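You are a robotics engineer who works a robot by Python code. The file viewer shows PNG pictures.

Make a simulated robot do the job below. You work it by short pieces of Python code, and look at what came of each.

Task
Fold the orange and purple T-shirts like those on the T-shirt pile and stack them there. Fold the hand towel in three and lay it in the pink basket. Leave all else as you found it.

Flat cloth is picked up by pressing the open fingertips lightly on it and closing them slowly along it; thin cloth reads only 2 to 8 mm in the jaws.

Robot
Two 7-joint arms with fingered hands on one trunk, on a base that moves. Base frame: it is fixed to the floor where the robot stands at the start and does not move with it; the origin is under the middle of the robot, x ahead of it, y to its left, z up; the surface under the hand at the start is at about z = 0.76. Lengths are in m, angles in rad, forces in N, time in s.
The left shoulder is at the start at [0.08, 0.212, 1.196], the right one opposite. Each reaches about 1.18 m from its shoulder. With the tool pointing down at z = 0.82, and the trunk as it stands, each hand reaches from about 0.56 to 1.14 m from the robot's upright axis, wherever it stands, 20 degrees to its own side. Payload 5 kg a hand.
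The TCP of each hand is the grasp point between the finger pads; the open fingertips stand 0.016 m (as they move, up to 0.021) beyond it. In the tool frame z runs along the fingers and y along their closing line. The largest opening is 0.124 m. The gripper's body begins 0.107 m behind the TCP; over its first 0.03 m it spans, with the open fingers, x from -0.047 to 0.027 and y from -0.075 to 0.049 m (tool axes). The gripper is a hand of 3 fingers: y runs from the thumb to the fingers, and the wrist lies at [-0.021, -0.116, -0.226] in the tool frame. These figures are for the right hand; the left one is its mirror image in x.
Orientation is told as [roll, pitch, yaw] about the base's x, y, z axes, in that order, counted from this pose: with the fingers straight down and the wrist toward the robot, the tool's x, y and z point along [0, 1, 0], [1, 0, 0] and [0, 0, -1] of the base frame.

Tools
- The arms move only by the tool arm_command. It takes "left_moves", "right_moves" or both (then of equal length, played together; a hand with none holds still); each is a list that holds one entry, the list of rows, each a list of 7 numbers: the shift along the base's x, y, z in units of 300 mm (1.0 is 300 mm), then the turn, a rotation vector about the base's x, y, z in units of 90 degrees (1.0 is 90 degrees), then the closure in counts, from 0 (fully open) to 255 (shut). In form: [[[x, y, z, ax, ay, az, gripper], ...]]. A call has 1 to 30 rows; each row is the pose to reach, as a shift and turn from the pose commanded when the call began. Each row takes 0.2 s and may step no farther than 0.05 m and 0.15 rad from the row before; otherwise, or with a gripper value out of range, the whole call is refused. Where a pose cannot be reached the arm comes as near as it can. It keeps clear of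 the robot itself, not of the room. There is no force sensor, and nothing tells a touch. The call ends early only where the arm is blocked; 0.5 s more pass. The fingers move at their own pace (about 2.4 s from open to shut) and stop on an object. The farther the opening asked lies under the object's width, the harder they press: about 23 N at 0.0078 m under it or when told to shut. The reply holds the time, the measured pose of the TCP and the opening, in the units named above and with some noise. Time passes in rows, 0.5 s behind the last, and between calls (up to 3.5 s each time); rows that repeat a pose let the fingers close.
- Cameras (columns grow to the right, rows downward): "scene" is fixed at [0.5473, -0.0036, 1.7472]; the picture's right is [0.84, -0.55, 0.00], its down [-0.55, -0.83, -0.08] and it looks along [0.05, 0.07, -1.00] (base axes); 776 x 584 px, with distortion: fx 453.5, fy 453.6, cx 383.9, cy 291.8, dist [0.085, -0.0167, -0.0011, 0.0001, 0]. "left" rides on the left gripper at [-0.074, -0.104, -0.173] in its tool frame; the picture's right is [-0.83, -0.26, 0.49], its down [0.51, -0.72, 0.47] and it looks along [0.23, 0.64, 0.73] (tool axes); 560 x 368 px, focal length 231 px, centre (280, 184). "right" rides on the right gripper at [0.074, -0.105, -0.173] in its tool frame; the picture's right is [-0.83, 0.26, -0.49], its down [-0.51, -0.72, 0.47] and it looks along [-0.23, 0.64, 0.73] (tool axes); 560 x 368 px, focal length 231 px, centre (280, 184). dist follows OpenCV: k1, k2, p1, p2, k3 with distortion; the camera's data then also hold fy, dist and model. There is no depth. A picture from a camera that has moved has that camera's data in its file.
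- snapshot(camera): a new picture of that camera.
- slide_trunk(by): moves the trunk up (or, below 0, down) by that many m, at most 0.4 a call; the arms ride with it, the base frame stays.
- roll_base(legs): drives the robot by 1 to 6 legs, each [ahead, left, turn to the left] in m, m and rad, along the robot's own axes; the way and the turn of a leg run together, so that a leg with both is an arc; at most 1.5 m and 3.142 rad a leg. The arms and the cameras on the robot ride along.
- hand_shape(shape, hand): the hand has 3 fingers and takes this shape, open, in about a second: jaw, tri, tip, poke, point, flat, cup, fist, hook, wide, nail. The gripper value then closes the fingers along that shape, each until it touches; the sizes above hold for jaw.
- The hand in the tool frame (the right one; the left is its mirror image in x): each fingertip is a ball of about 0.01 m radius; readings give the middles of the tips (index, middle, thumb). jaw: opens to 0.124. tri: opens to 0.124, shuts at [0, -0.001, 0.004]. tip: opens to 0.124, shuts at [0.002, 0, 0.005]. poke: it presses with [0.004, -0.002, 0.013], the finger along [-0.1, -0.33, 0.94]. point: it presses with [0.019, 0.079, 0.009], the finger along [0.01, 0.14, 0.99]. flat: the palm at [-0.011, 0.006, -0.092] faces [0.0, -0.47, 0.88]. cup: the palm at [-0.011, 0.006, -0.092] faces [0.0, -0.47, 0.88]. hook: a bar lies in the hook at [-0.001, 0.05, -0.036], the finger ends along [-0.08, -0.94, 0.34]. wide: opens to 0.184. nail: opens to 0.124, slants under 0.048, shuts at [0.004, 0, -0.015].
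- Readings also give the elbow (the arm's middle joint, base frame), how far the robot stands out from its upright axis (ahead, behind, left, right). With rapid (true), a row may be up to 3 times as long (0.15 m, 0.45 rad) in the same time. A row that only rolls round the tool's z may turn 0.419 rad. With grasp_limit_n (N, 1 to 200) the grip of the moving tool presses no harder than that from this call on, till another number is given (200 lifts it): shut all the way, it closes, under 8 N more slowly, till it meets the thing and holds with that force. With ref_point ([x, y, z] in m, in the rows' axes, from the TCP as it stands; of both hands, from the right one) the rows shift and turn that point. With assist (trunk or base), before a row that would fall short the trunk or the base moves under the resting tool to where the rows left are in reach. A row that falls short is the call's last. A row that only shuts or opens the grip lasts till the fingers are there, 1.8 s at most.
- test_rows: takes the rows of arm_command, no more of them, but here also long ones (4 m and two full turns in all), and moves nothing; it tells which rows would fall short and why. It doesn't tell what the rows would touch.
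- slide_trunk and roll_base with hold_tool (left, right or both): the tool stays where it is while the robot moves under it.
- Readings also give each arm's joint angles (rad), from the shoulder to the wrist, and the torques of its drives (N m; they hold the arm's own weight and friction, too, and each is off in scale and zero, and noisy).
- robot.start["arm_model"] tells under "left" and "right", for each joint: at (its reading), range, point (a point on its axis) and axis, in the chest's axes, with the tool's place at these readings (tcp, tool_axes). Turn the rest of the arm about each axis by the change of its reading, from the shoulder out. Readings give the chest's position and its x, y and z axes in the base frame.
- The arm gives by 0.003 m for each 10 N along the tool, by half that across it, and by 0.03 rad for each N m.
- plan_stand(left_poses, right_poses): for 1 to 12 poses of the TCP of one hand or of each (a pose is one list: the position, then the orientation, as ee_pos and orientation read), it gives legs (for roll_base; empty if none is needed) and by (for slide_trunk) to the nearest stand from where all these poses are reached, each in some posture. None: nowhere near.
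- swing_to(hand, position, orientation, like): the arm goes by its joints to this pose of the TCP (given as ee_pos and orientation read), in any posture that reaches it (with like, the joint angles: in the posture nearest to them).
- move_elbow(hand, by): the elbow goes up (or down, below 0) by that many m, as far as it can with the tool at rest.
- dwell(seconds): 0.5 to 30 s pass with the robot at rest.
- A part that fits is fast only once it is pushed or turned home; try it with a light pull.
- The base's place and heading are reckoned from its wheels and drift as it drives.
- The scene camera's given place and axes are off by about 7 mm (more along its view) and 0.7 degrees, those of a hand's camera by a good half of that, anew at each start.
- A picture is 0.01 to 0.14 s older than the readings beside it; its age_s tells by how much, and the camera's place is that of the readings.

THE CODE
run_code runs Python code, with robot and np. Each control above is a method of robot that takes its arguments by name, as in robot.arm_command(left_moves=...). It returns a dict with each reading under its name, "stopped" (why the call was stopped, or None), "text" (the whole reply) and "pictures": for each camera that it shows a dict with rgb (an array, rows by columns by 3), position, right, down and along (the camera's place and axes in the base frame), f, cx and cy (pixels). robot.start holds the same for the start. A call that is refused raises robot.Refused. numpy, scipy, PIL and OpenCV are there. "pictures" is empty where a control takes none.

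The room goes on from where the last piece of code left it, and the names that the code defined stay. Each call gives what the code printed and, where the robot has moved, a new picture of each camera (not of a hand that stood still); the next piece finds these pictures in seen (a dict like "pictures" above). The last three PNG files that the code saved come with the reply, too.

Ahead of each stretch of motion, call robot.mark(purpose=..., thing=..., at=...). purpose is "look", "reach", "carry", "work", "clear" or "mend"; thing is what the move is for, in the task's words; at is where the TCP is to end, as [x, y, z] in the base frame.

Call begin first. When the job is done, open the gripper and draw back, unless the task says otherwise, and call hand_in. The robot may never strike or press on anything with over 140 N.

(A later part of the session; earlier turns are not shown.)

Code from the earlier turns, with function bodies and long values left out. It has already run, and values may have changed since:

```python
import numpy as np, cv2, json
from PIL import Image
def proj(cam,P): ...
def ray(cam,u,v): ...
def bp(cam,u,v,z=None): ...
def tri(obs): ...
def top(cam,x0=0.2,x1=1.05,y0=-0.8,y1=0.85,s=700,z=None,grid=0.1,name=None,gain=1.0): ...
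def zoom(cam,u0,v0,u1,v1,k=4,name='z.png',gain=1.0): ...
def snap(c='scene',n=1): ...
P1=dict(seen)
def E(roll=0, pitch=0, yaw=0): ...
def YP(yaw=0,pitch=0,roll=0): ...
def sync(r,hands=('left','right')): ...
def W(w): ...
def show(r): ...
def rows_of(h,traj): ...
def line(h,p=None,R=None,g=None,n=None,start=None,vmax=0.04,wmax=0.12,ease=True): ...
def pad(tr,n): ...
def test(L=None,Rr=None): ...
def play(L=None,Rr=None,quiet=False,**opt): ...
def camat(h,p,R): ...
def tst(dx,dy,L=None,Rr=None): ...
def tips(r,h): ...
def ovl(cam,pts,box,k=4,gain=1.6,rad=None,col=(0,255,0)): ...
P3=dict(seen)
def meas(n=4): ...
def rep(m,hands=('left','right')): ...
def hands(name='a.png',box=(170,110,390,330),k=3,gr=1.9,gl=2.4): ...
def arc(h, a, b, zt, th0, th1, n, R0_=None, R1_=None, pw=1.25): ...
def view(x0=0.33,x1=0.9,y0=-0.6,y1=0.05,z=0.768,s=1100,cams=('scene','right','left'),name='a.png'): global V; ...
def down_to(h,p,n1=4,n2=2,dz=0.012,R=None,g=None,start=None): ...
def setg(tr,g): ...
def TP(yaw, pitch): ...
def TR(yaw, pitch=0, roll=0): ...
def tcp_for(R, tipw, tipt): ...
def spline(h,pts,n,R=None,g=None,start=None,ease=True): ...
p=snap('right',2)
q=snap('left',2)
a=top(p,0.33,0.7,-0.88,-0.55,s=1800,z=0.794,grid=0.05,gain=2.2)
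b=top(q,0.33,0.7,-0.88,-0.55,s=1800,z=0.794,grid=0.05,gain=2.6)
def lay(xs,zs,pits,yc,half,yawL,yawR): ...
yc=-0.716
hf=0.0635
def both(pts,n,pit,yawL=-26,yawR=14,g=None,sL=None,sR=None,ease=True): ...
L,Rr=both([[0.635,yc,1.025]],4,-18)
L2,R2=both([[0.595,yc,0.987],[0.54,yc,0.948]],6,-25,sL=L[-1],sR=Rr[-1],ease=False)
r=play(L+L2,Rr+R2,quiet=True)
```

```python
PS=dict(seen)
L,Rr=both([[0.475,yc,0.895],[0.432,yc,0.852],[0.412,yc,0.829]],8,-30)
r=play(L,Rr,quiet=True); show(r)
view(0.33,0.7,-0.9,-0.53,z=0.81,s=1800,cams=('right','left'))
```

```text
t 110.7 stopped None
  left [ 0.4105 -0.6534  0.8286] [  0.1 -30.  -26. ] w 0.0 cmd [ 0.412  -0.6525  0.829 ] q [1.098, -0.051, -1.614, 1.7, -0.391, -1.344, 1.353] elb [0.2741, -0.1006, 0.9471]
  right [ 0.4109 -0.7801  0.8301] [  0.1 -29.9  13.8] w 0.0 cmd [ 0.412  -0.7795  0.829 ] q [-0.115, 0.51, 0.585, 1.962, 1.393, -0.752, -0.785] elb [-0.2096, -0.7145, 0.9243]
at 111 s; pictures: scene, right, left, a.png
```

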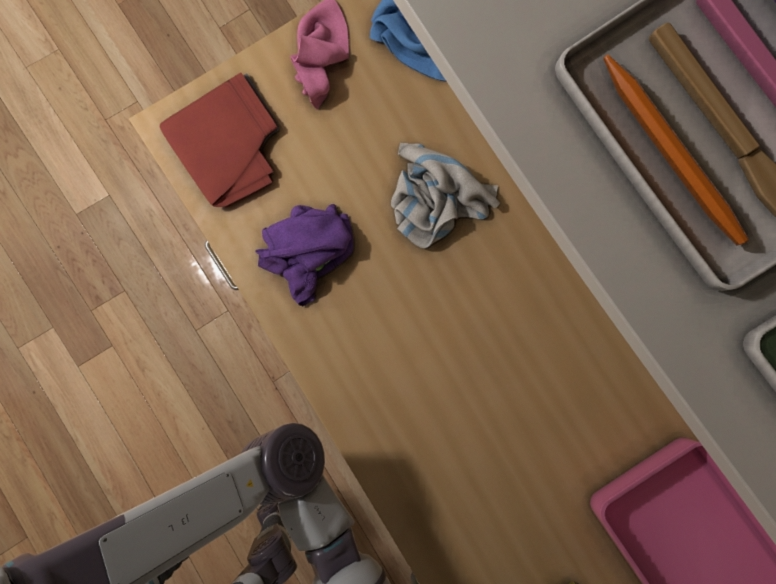

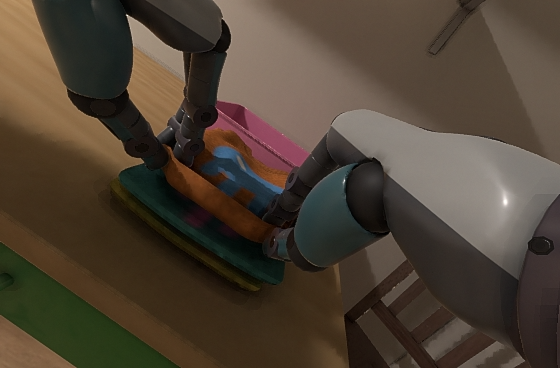

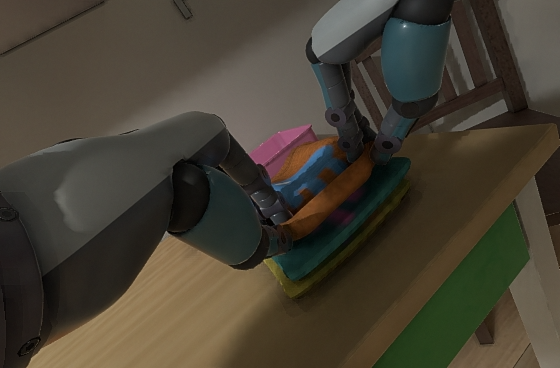

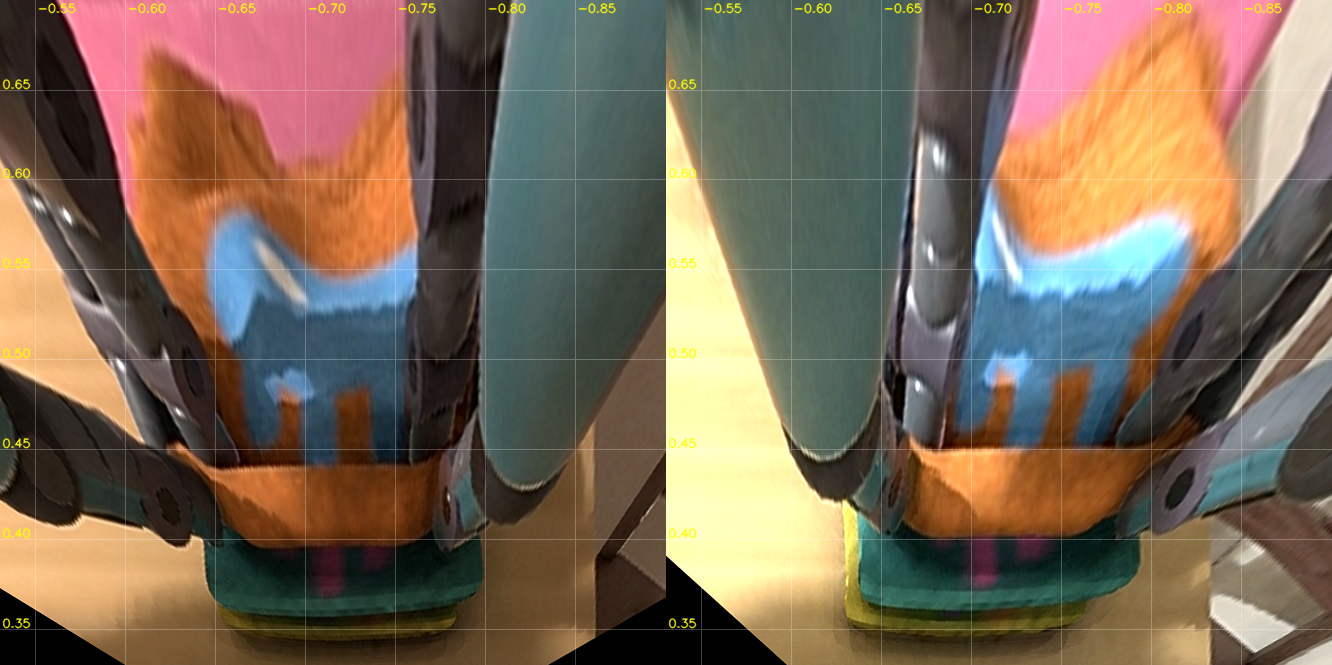

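```python
robot.mark(purpose='clear',thing='orange T-shirt',at=[0.37,-0.775,0.90])
L,Rr=both([[0.408,yc,0.826]],1,-30)
L2,R2=both([[0.400,yc,0.829]],5,-30,g=W(0.035),sL=L[-1],sR=Rr[-1],ease=False); L+=L2;Rr+=R2
L2,R2=both([[0.372,yc,0.836],[0.36,yc,0.86]],4,-25,sL=L[-1],sR=Rr[-1],ease=False); L+=L2;Rr+=R2
r=play(L,Rr,quiet=True); rep(r)
hands(box=(100,80,460,340),k=2)
```

```text
left pos [ 0.3609 -0.6533  0.8591] dev mm [ 0.9 -0.8 -0.9] ori [  0.1 -25.  -26.1] w 0.0337 
    tips [[-0.008, 0.0269, 0.0043], [0.0153, 0.0268, 0.0052], [0.0006, -0.0279, 0.0042]] tipz [0.8666 0.8658 0.8435] tq [ 25.8 -11.9  10.6  10.6  -2.2   0.6   0.2]
right pos [ 0.3594 -0.7794  0.8609] dev mm [-0.6  0.1  0.9] ori [  0.1 -24.7  13.7] w 0.0325 
    tips [[0.008, 0.0268, 0.0059], [-0.0161, 0.0274, 0.005], [-0.002, -0.027, 0.0046]] tipz [0.8667 0.8678 0.8454] tq [ 0.5 22.3 12.6 13.3  1.   1.4 -0.1]
at 113 s; pictures: scene, right, left, a.png
```

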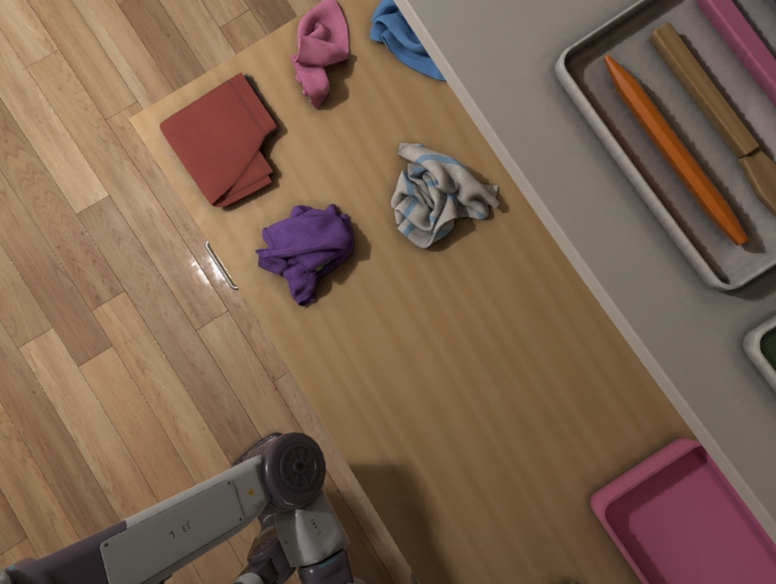

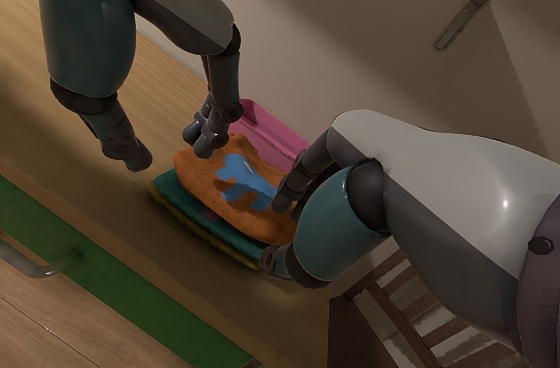

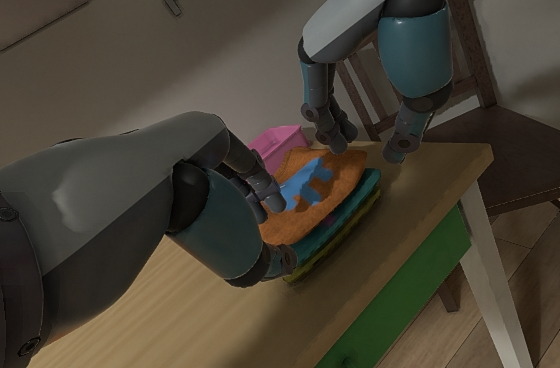

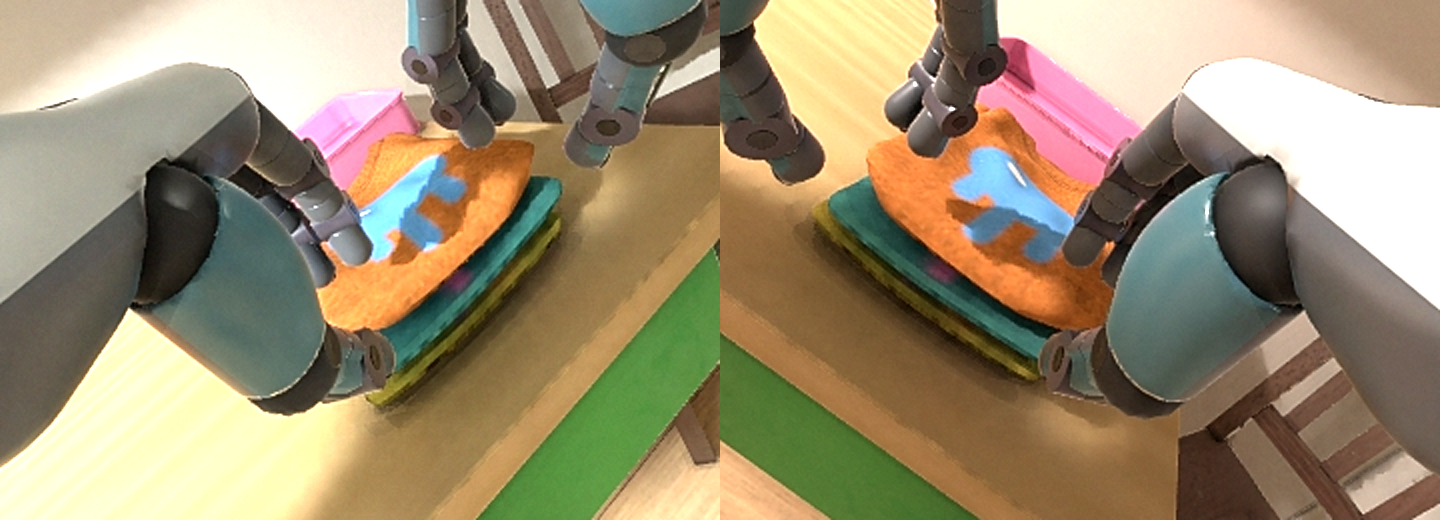

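```python
robot.mark(purpose='clear',thing='orange T-shirt',at=[0.45,-0.78,0.99])
L=spline('left',[[0.39,-0.60,0.92],[0.46,-0.47,0.93]],8,R=TP(-35,0),g=W(0.05))
Rr=spline('right',[[0.38,-0.785,0.93],[0.45,-0.78,0.99]],8,R=TP(0,5),g=W(0.05))
r=play(L,Rr,quiet=True); show(r)
view(0.33,0.7,-0.9,-0.53,z=0.815,s=1800,cams=('right','left'))
zoom(V['left'],340,40,560,260,5,'b.png',2.4)
```

```text
t 115.4 stopped None
  left [ 0.4591 -0.4694  0.9299] [  0.   -0.1 -35.1] w 0.0494 cmd [ 0.46 -0.47  0.93] q [1.251, 0.223, -1.227, 1.986, 0.487, -1.525, 0.838] elb [0.333, 0.0319, 1.0126]
  right [ 0.4506 -0.7812  0.9908] [0.1 5.1 0.1] w 0.0492 cmd [ 0.45 -0.78  0.99] q [0.145, 1.108, 0.38, 2.073, 1.063, -1.358, 0.293] elb [-0.0591, -0.8952, 1.0965]
at 115 s; pictures: scene, right, left, a.png, b.png
```

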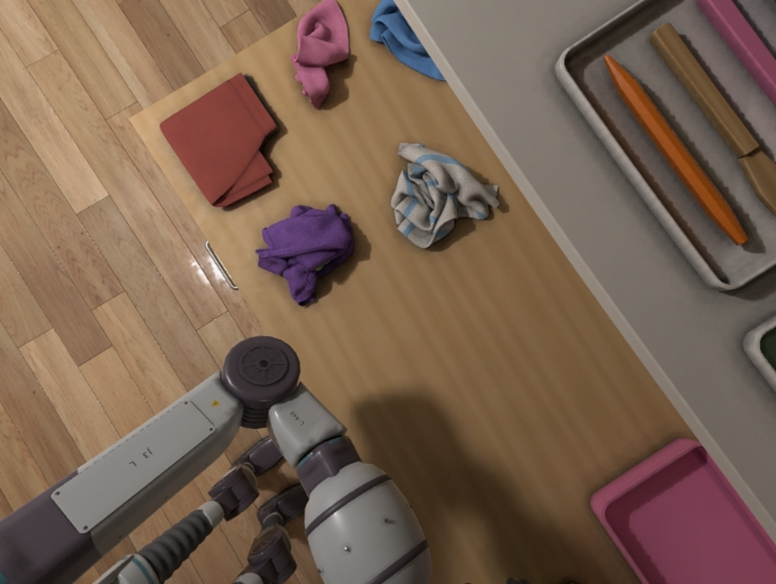

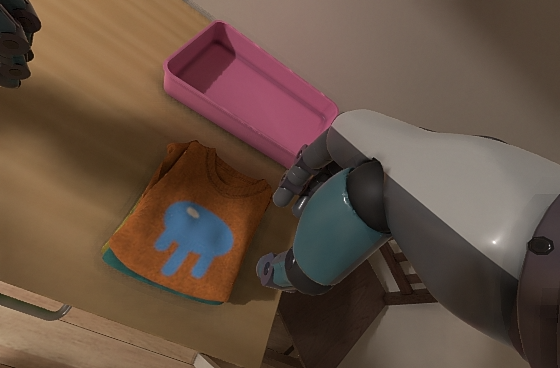

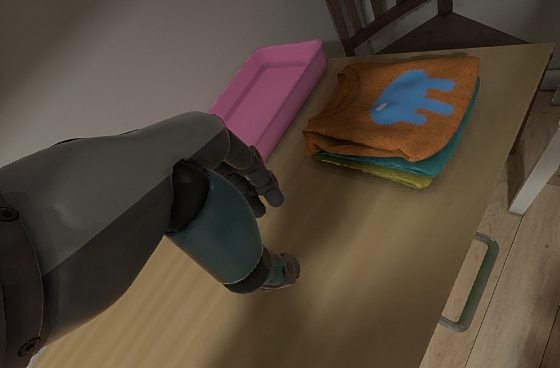

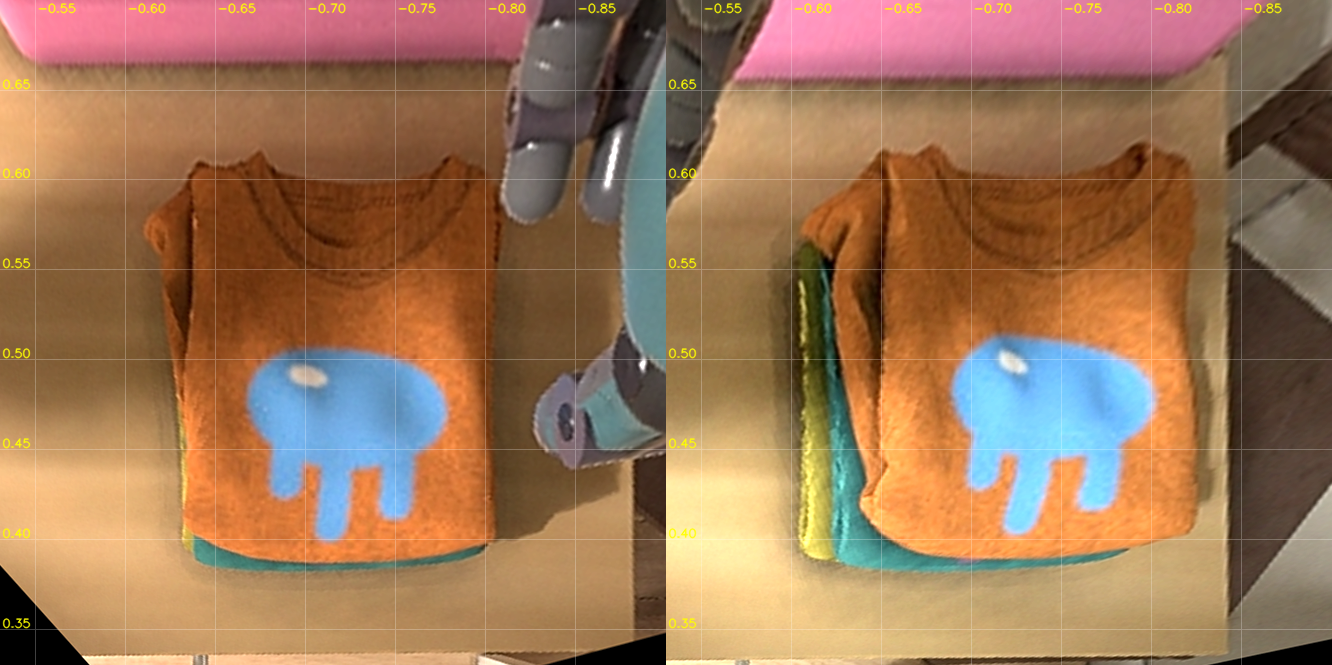

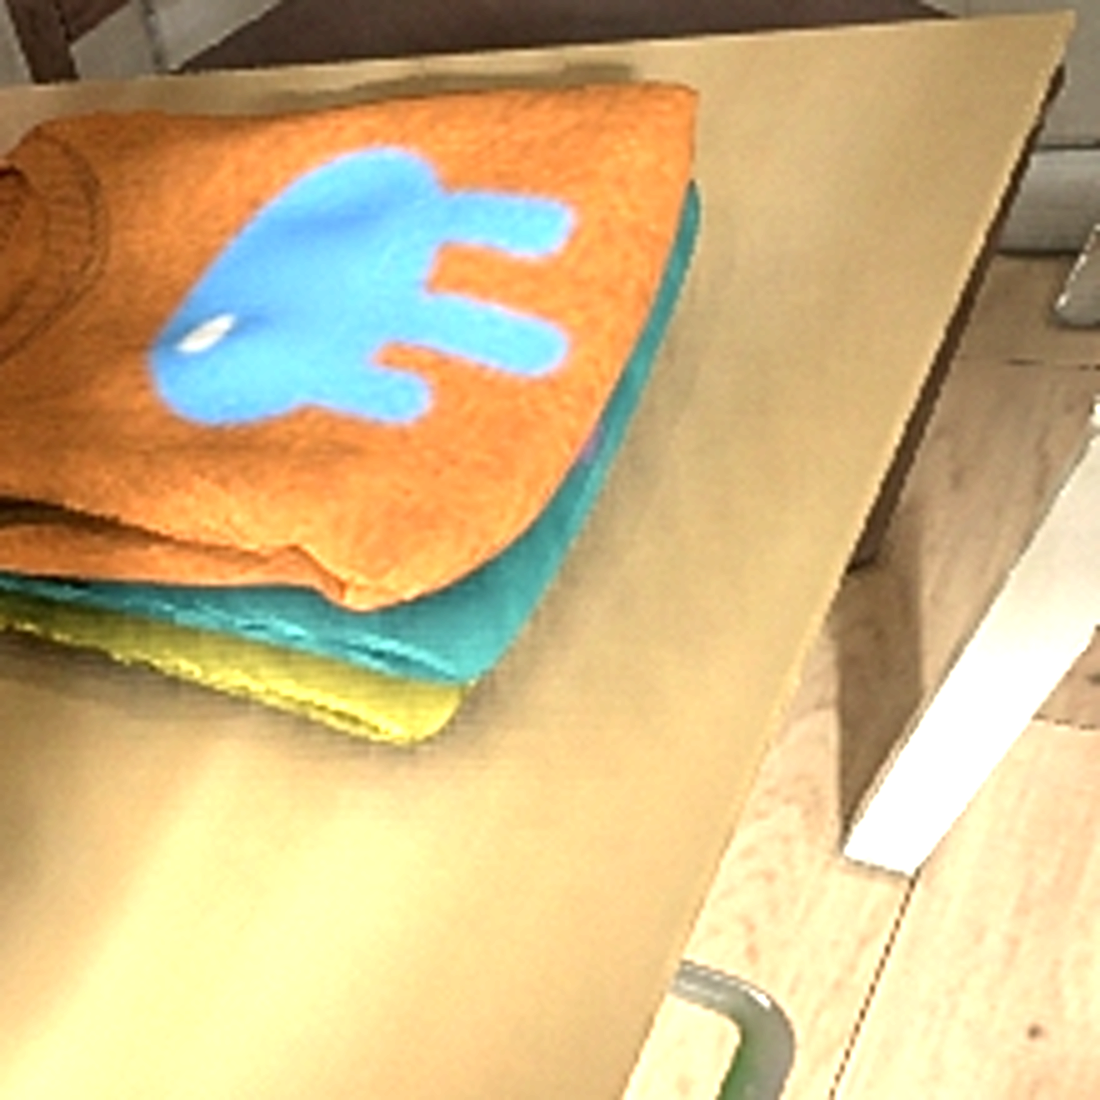

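```python
P5=dict(V)
a=zoom(PS['left'],0,0,260,90,4,None,2.6); b=zoom(PS['right'],400,0,560,90,4,None,2.2)
Image.fromarray(np.hstack([a,b])).save('a.png')
sc=snap('scene',5)
top(sc,0.36,0.65,0.10,0.37,s=3600,z=0.79,grid=0.05,gain=2.0,name='b.png')
a=zoom(P1['left'],260,195,425,368,5,None,2.4); b=zoom(P3['right'],295,0,375,70,10,None,2.0)
H=max(a.shape[0],b.shape[0]); b=np.vstack([b,np.zeros((H-b.shape[0],b.shape[1],3),np.uint8)])
Image.fromarray(np.hstack([a,b])).save('c.png')
for uv in [(0,54),(40,36),(85,15)]:
    c=PS['left']; d=ray(c,*uv); print(uv,(c['position']+d*(1.02-c['position'][0])/d[0]).round(3))
for c,uv in [(PS['right'],(440,70)),(PS['right'],(482,15)),(PS['left'],(203,15))]:
    d=ray(c,*uv); print(uv,(c['position']+d*(1.02-c['position'][0])/d[0]).round(3))
```

```text
(0, 54) [ 1.02  -0.49   1.371]
(40, 36) [ 1.02  -0.567  1.365]
(85, 15) [ 1.02  -0.662  1.358]
(440, 70) [ 1.02  -0.891  1.249]
(482, 15) [ 1.02  -0.88   1.366]
(203, 15) [ 1.02  -0.879  1.248]
at 115 s; pictures: a.png, b.png, c.png
```

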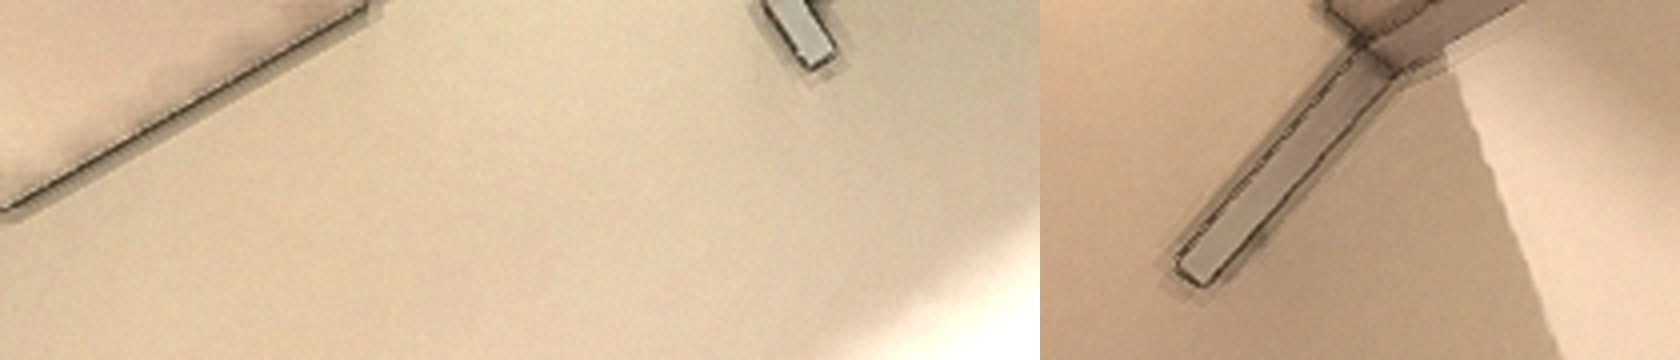

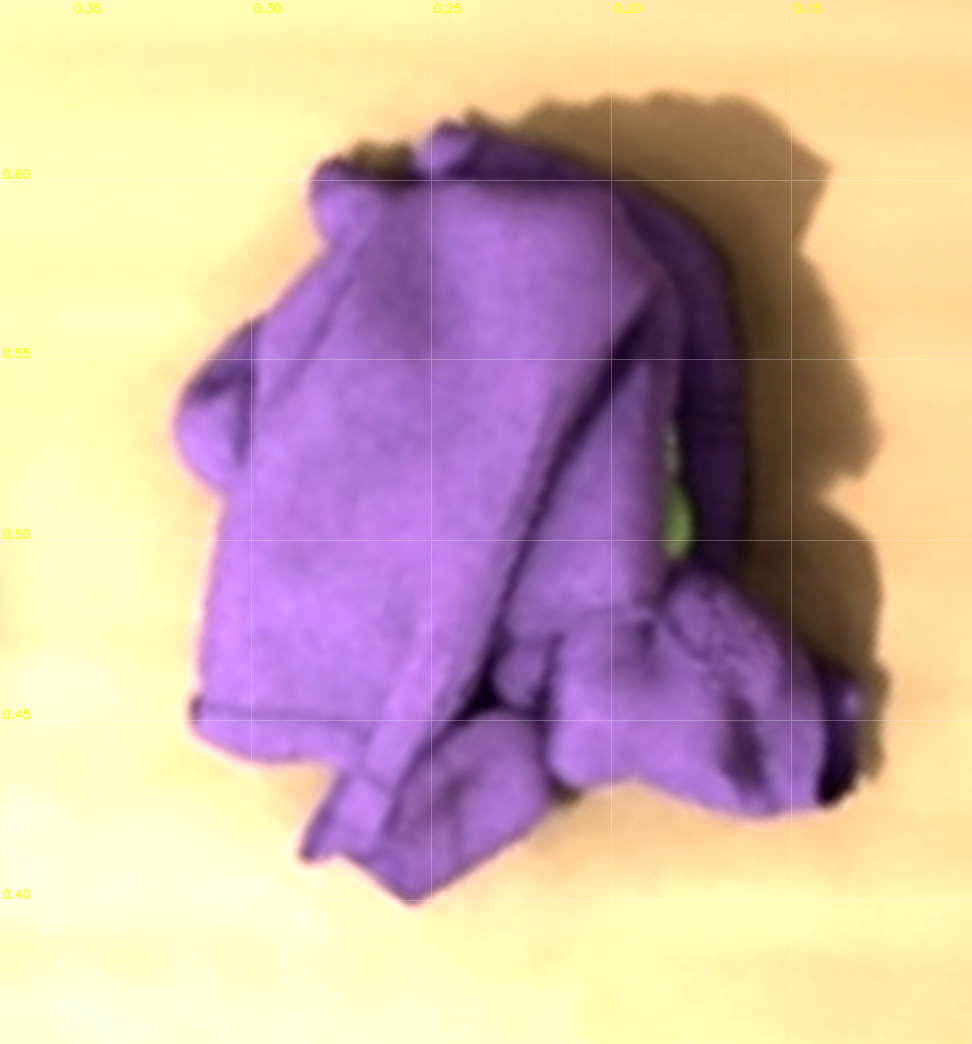

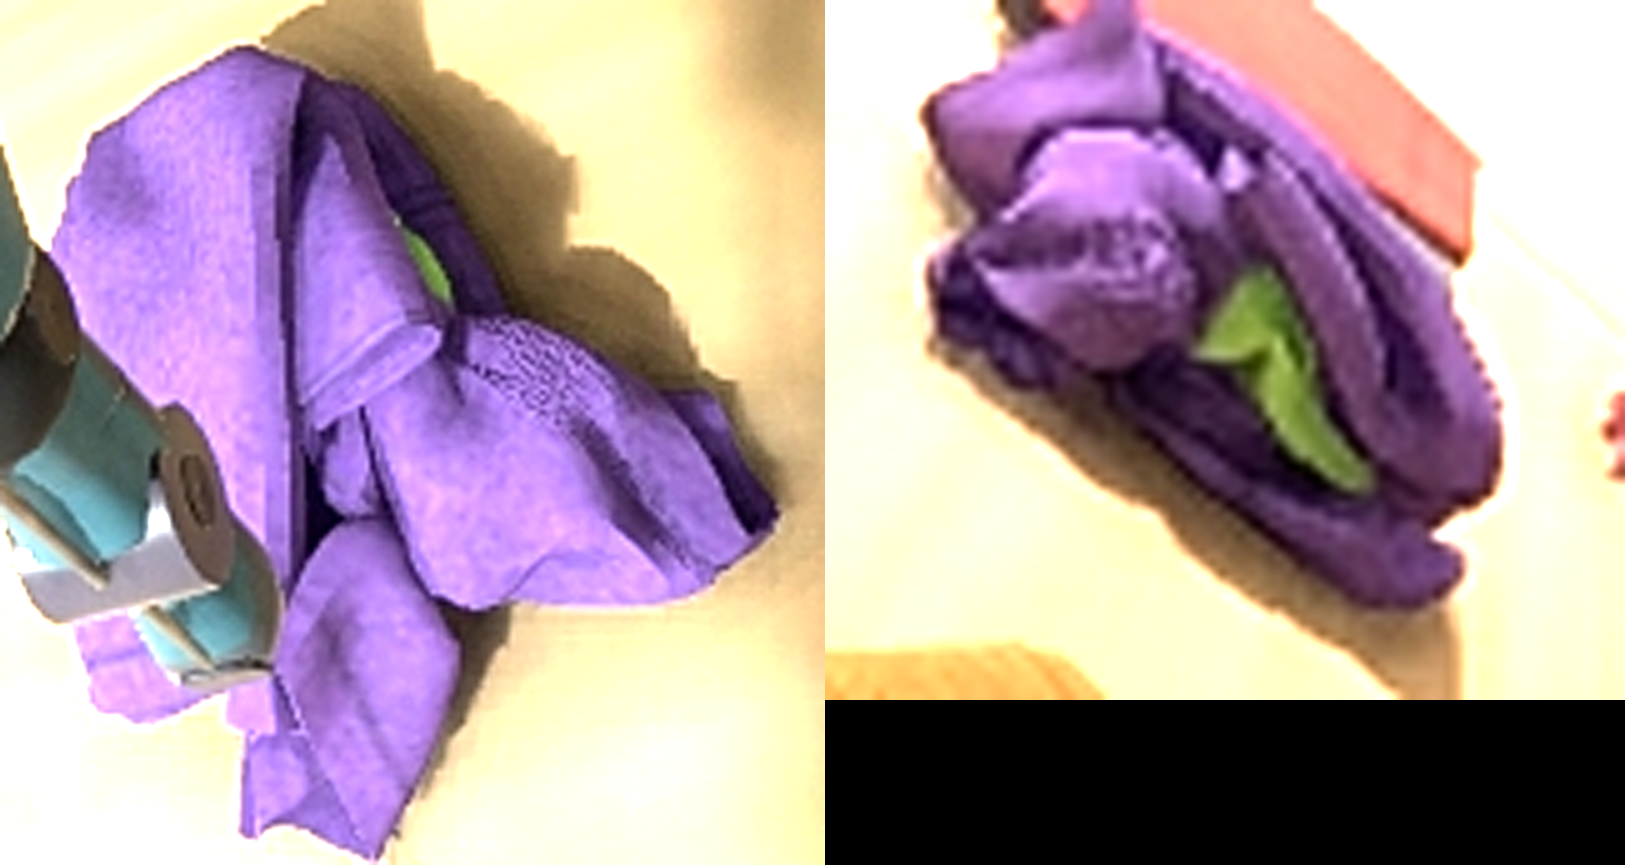

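```python
robot.mark(purpose='reach',thing='purple T-shirt',at=[0.43,0.34,0.87])
L=spline('left',[[0.45,-0.05,0.95],[0.42,0.25,0.93],[0.42,0.345,0.875]],26,R=TP(-10,0),g=W(0.04))
Rr=spline('right',[[0.46,-0.4,0.98],[0.45,-0.05,0.93],[0.44,0.10,0.875]],26,R=TP(40,0),g=W(0.04))
test(L,Rr)
```

```text
every row is in reach
left fingertips at the last pose, as now bent (base frame): [[0.451, 0.329, 0.87], [0.456, 0.353, 0.87], [0.384, 0.35, 0.871]]
right fingertips at the last pose, as now bent (base frame): [[0.462, 0.128, 0.871], [0.477, 0.109, 0.871], [0.414, 0.076, 0.872]]
at 115 s; pictures: scene
```

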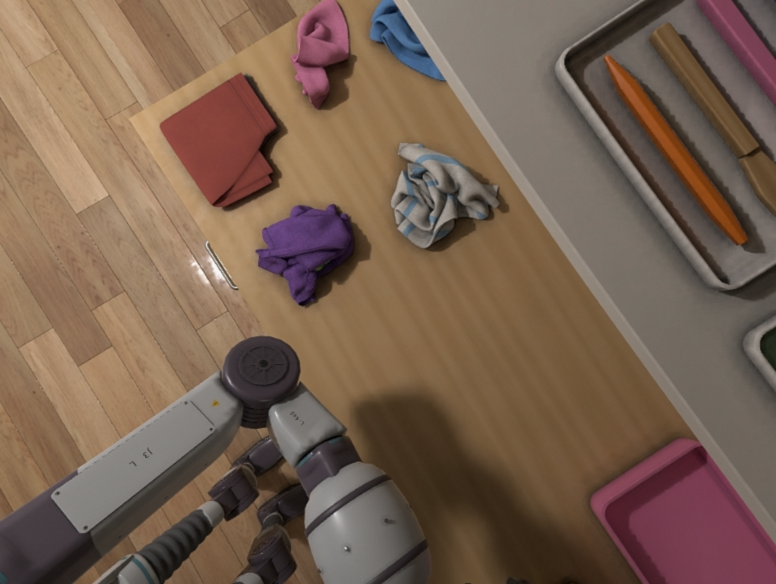

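```python
r=robot.roll_base(legs=[[-0.14,0.25,0]]); sync(r); print(r['robot x, y, heading'],r['stopped'])
L=spline('left',[[0.37,0.15,0.94],[0.42,0.345,0.875]],18,R=TP(-10,0),g=W(0.04))
Rr=spline('right',[[0.39,-0.15,0.95],[0.44,0.10,0.875]],18,R=TP(40,0),g=W(0.04))
r=play(L,Rr,quiet=True); show(r)
p=snap('right',3);q=snap('left',3)
def gam(im,g=0.7,k=1.6): return (255*np.clip(im/255*k,0,1)**g).astype(np.uint8)
Image.fromarray(gam(zoom(p,100,0,340,220,5,None))).save('a.png'); Image.fromarray(gam(zoom(q,260,70,520,330,4,None),0.7,2.0)).save('b.png')
```

```text
[-0.2352, -0.007, -0.01] None
t 122.9 stopped None
  left [0.4201 0.3433 0.8759] [ -0.1   0.3 -10. ] w 0.0421 cmd [0.42  0.345 0.875] q [0.955, 1.203, -0.857, 1.993, 0.824, -0.948, 0.653] elb [-0.0478, 0.6429, 1.1519]
  right [0.4406 0.0993 0.8746] [ 0.2  0.1 40. ] w 0.0421 cmd [0.44  0.1   0.875] q [1.021, 0.274, -0.85, 1.799, 0.541, -1.37, 0.271] elb [0.1203, -0.3227, 0.9452]
at 123 s; pictures: scene, right, left, a.png, b.png
```

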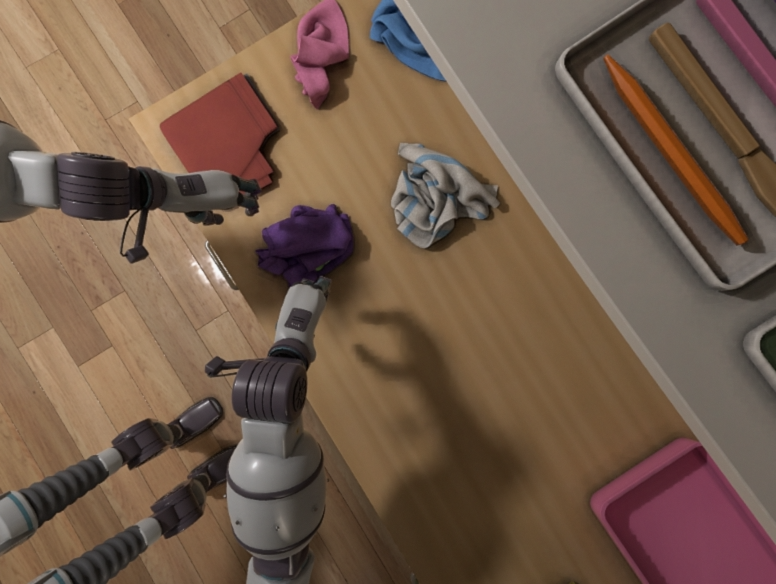

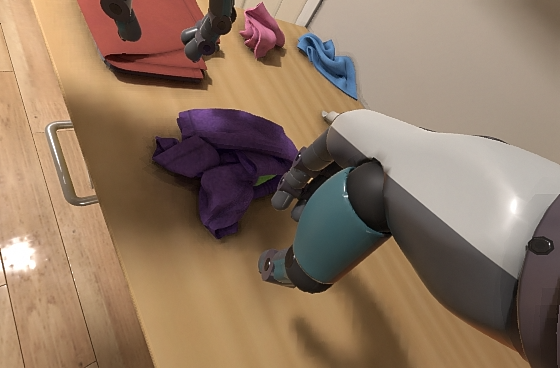

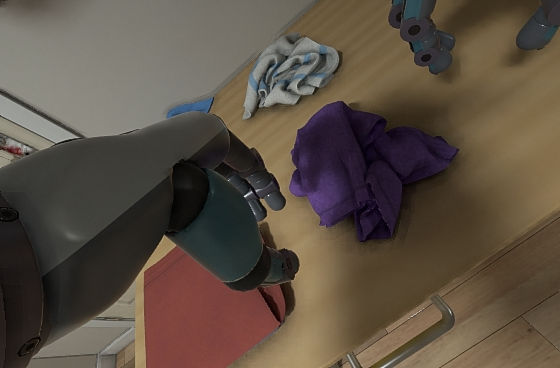

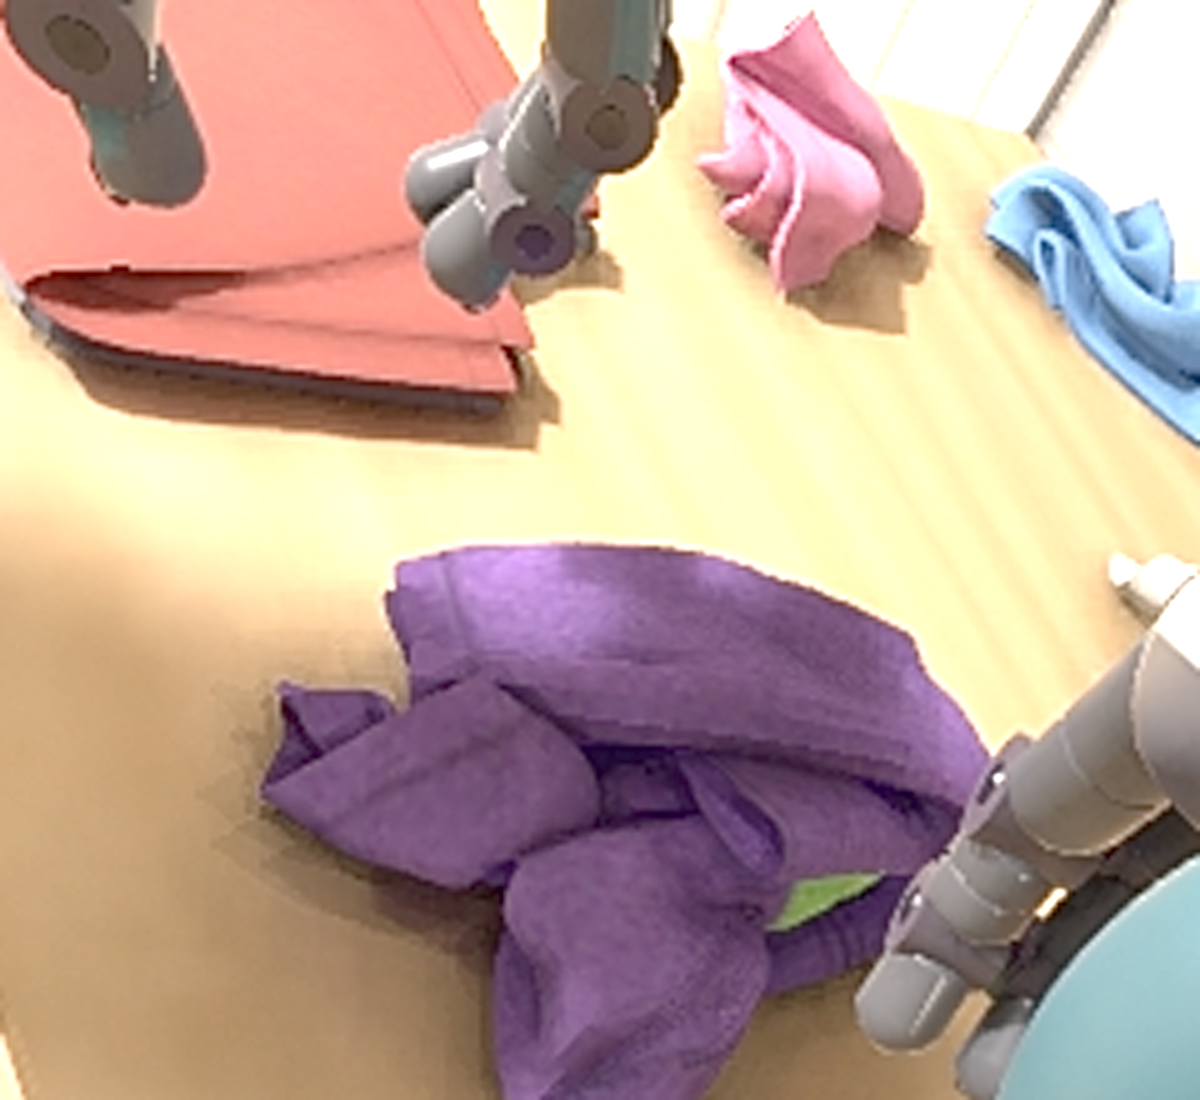

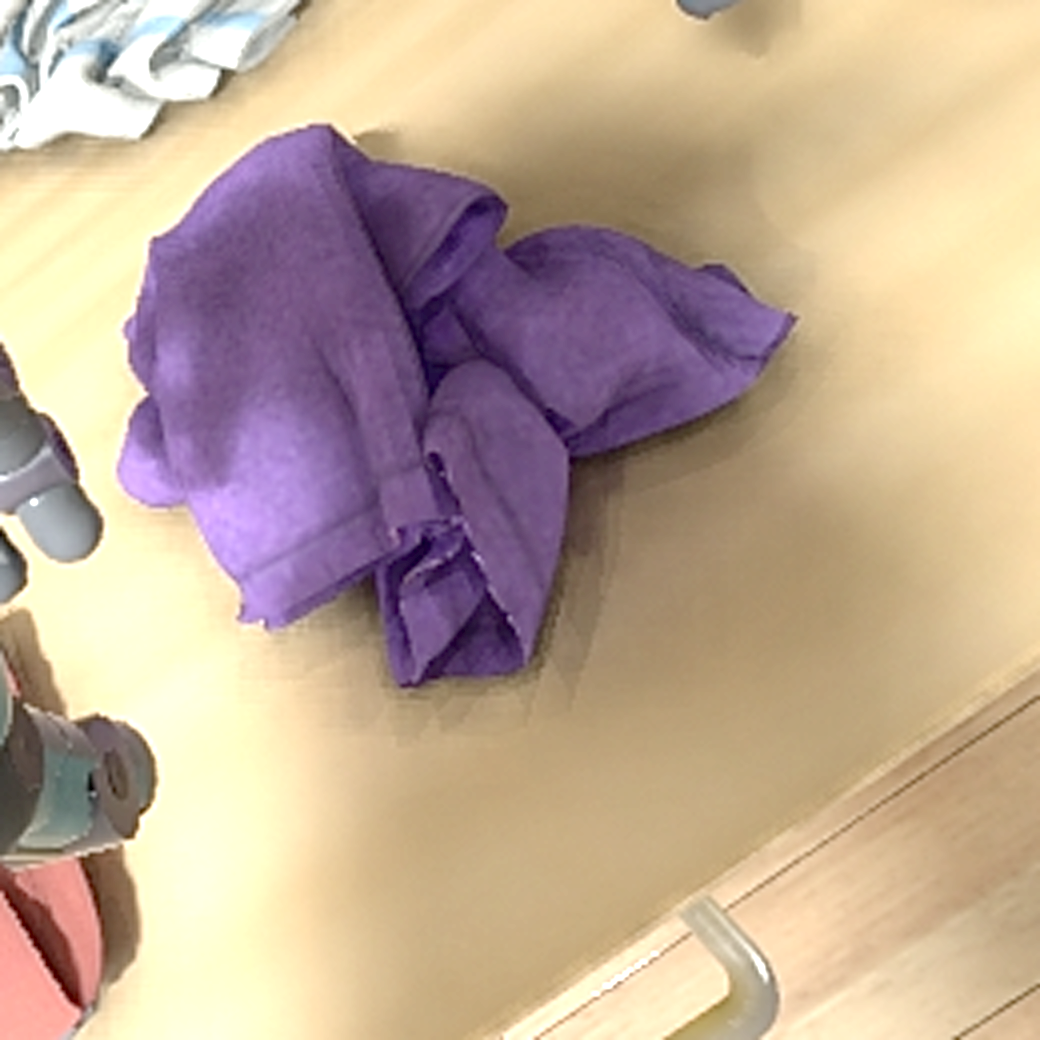

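```python
def Rz_(u,v): return (p,100+(u+.5)/5-.5,(v+.5)/5-.5)
def Lz_(u,v): return (q,260+(u+.5)/4-.5,70+(v+.5)/4-.5)
F={'A':(Rz_(782,872),Lz_(503,205)),'hem under':(Rz_(680,760),Lz_(412,305)),'B':(Rz_(398,565),Lz_(268,625)),'B2':(Rz_(388,597),Lz_(240,618)),
'cuff1':(Rz_(263,795),Lz_(527,665)),'cuff1b':(Rz_(283,685),Lz_(403,685)),'cuff1top':(Rz_(485,680),Lz_(430,452)),'hem top':(Rz_(412,690),Lz_(392,535))}
for k,(a,b) in F.items():
    P,e=tri([a,b]); print(k,P.round(3),e,'scene px',proj(sc,P).round(1))
Image.fromarray(gam(zoom(p,180,100,300,245,8,None),0.75,2.4)).save('a.png')
Image.fromarray(gam(zoom(q,305,95,425,245,8,None),0.75,2.8)).save('b.png')
print(tips(r,'left'),tips(r,'right'))
Image.fromarray(ovl(seen['scene'],np.vstack([tips(r,'left'),tips(r,'right')]),(170,160,370,330),5,1.6,0.009)).save('c.png')
```

```text
A [0.479 0.181 0.827] [0.0009, 0.0009] scene px [306.3 272.2]
hem under [0.471 0.219 0.824] [0.0026, 0.0026] scene px [293. 259.]
B [0.436 0.311 0.794] [0.0002, 0.0002] scene px [258.5 234.2]
B2 [0.444 0.317 0.777] [0.0072, 0.0072] scene px [262.4 231.3]
cuff1 [0.389 0.26  0.77 ] [0.0016, 0.0016] scene px [255.7 267.7]
cuff1b [0.404 0.29  0.773] [0.0018, 0.0018] scene px [253.4 252.1]
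cuff1top [0.429 0.247 0.827] [0.0015, 0.0015] scene px [267.8 258.7]
hem top [0.426 0.266 0.801] [0.0046, 0.0046] scene px [265.  253.7]
[[0.44862917 0.32961443 0.87106457]
 [0.45237848 0.35372749 0.86981829]
 [0.38886663 0.34881542 0.87265855]] [[0.45874228 0.12433281 0.86836254]
 [0.47392912 0.10639091 0.87039183]
 [0.41627464 0.08020988 0.87196482]]
at 123 s; pictures: a.png, b.png, c.png
```

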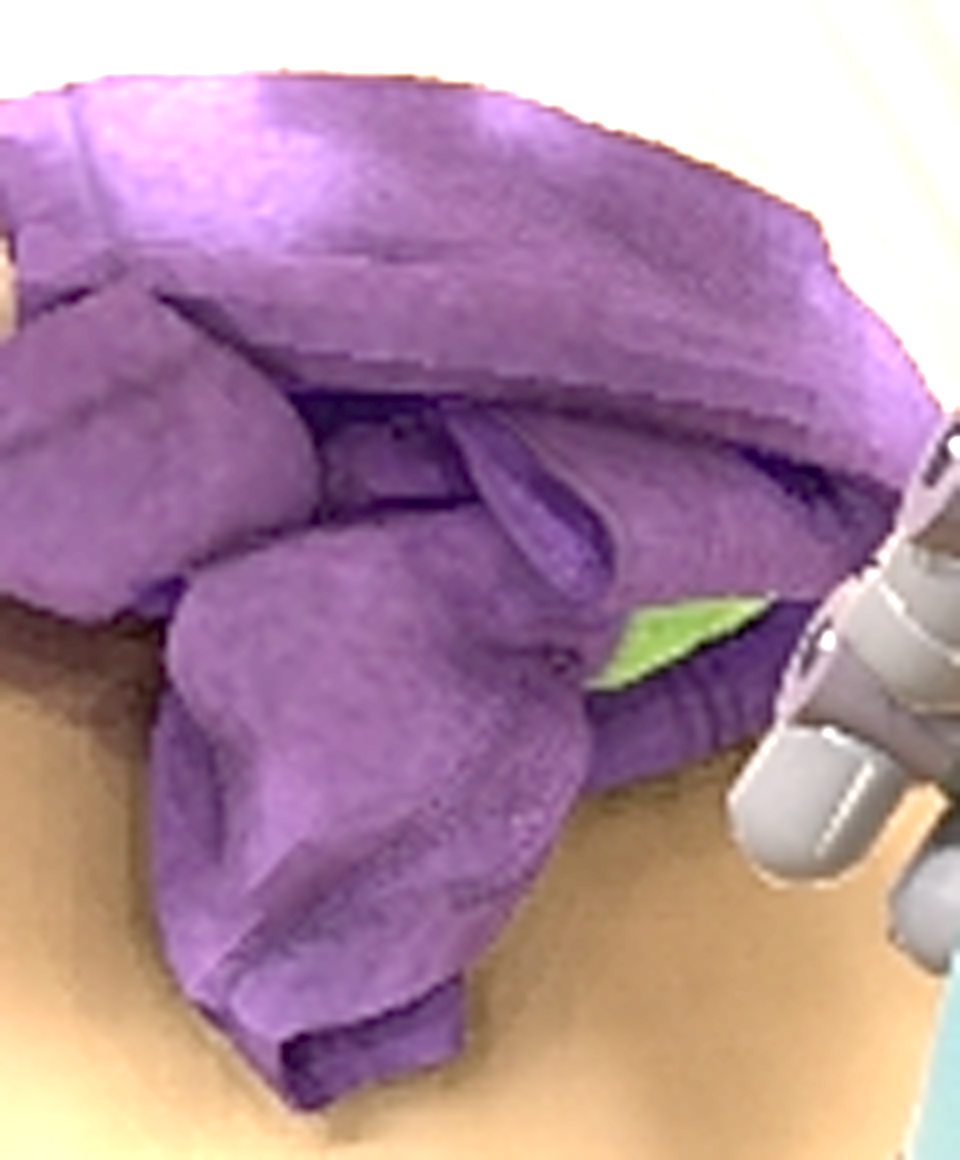

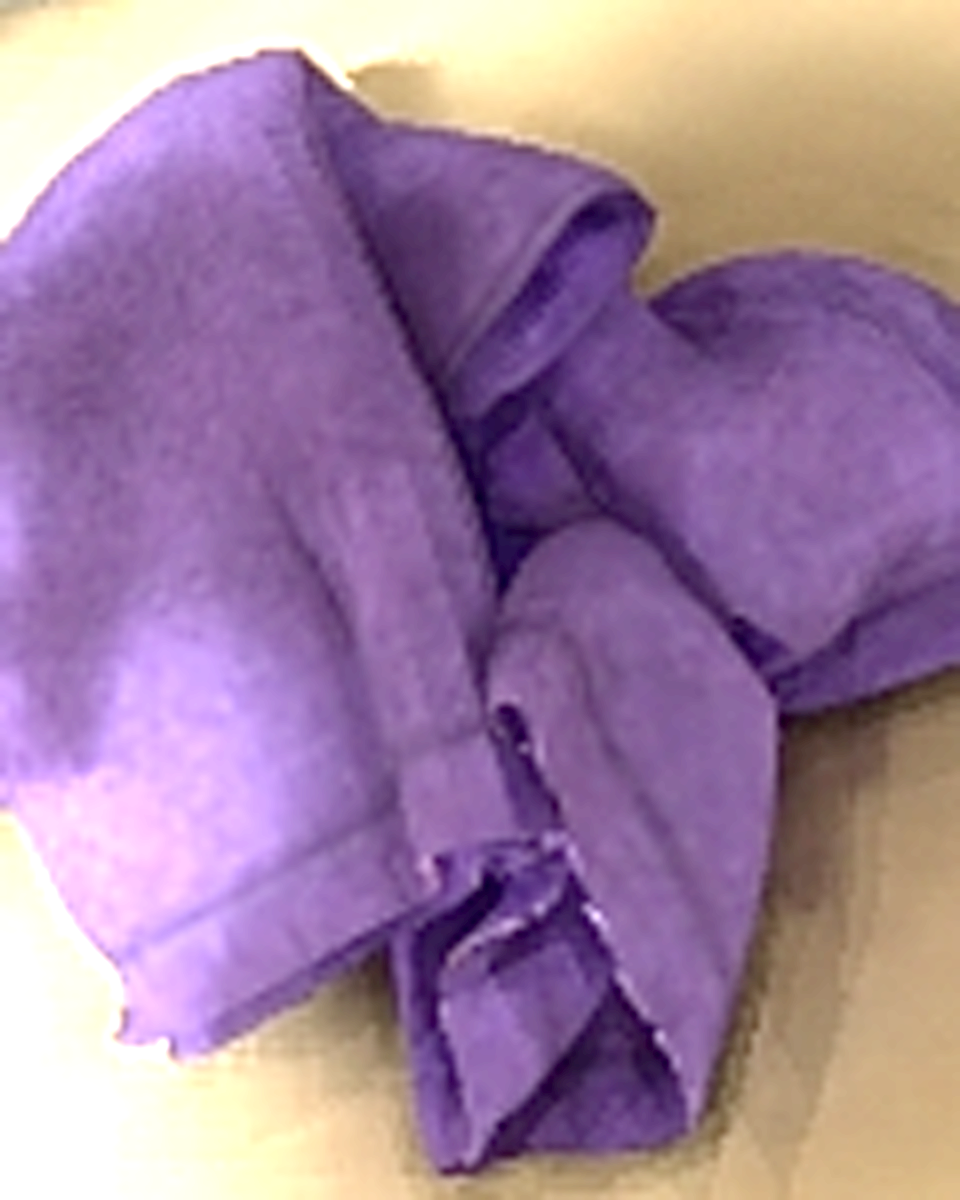

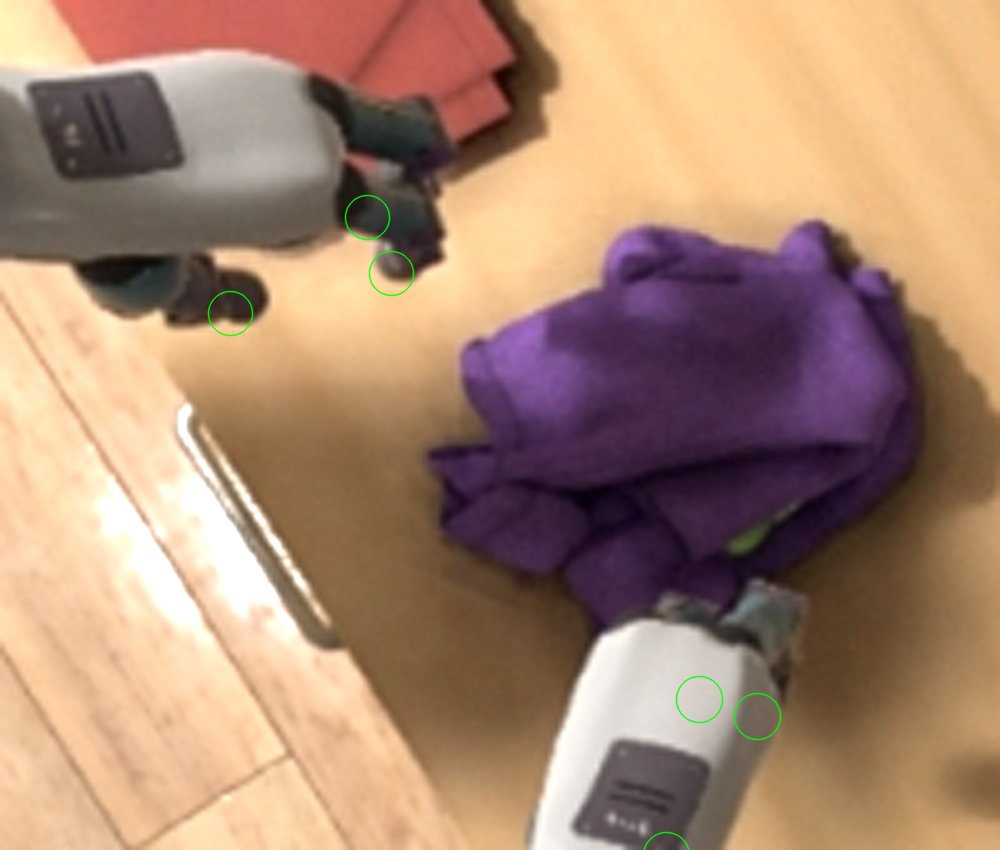

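```python
print(tri([Rz_(440,552),Lz_(243,580)]),tri([Rz_(472,655),Lz_(380,510)]))
robot.mark(purpose='reach',thing='purple T-shirt',at=[0.455,0.297,0.802])
RL=TP(-12,-35)
L=spline('left',[[0.415,0.318,0.83],[0.428,0.304,0.809],[0.453,0.298,0.801]],8,R=RL)
Rr=line('right',[0.45,0.06,0.89],n=4)
test(L)
r=play(L,None,quiet=True); rep(r,['left'])
p=snap('right');q=snap('left')
Image.fromarray(gam(zoom(p,110,50,270,190,7,None),0.75,2.2)).save('a.png'); Image.fromarray(gam(zoom(q,230,150,420,330,5,None),0.75,2.6)).save('b.png')
```

```text
(array([0.44634725, 0.307903  , 0.80223899]), [0.0019, 0.0019]) (array([0.43426378, 0.26477357, 0.81204857]), [0.0002, 0.0002])
every row is in reach
left fingertips at the last pose, as now bent (base frame): [[0.479, 0.283, 0.814], [0.484, 0.305, 0.814], [0.43, 0.302, 0.78]]
left pos [0.4528 0.2966 0.8035] dev mm [-0.2 -1.4  2.5] ori [  0.  -34.9 -11.9] w 0.0421 
    tips [[-0.0085, 0.0305, 0.0047], [0.0159, 0.03, 0.0059], [0.0, -0.0317, 0.0034]] tipz [0.8171 0.8158 0.7826] tq [17.7 16.  12.5 10.  -0.6  0.6  0.2]
at 125 s; pictures: scene, left, a.png, b.png
```

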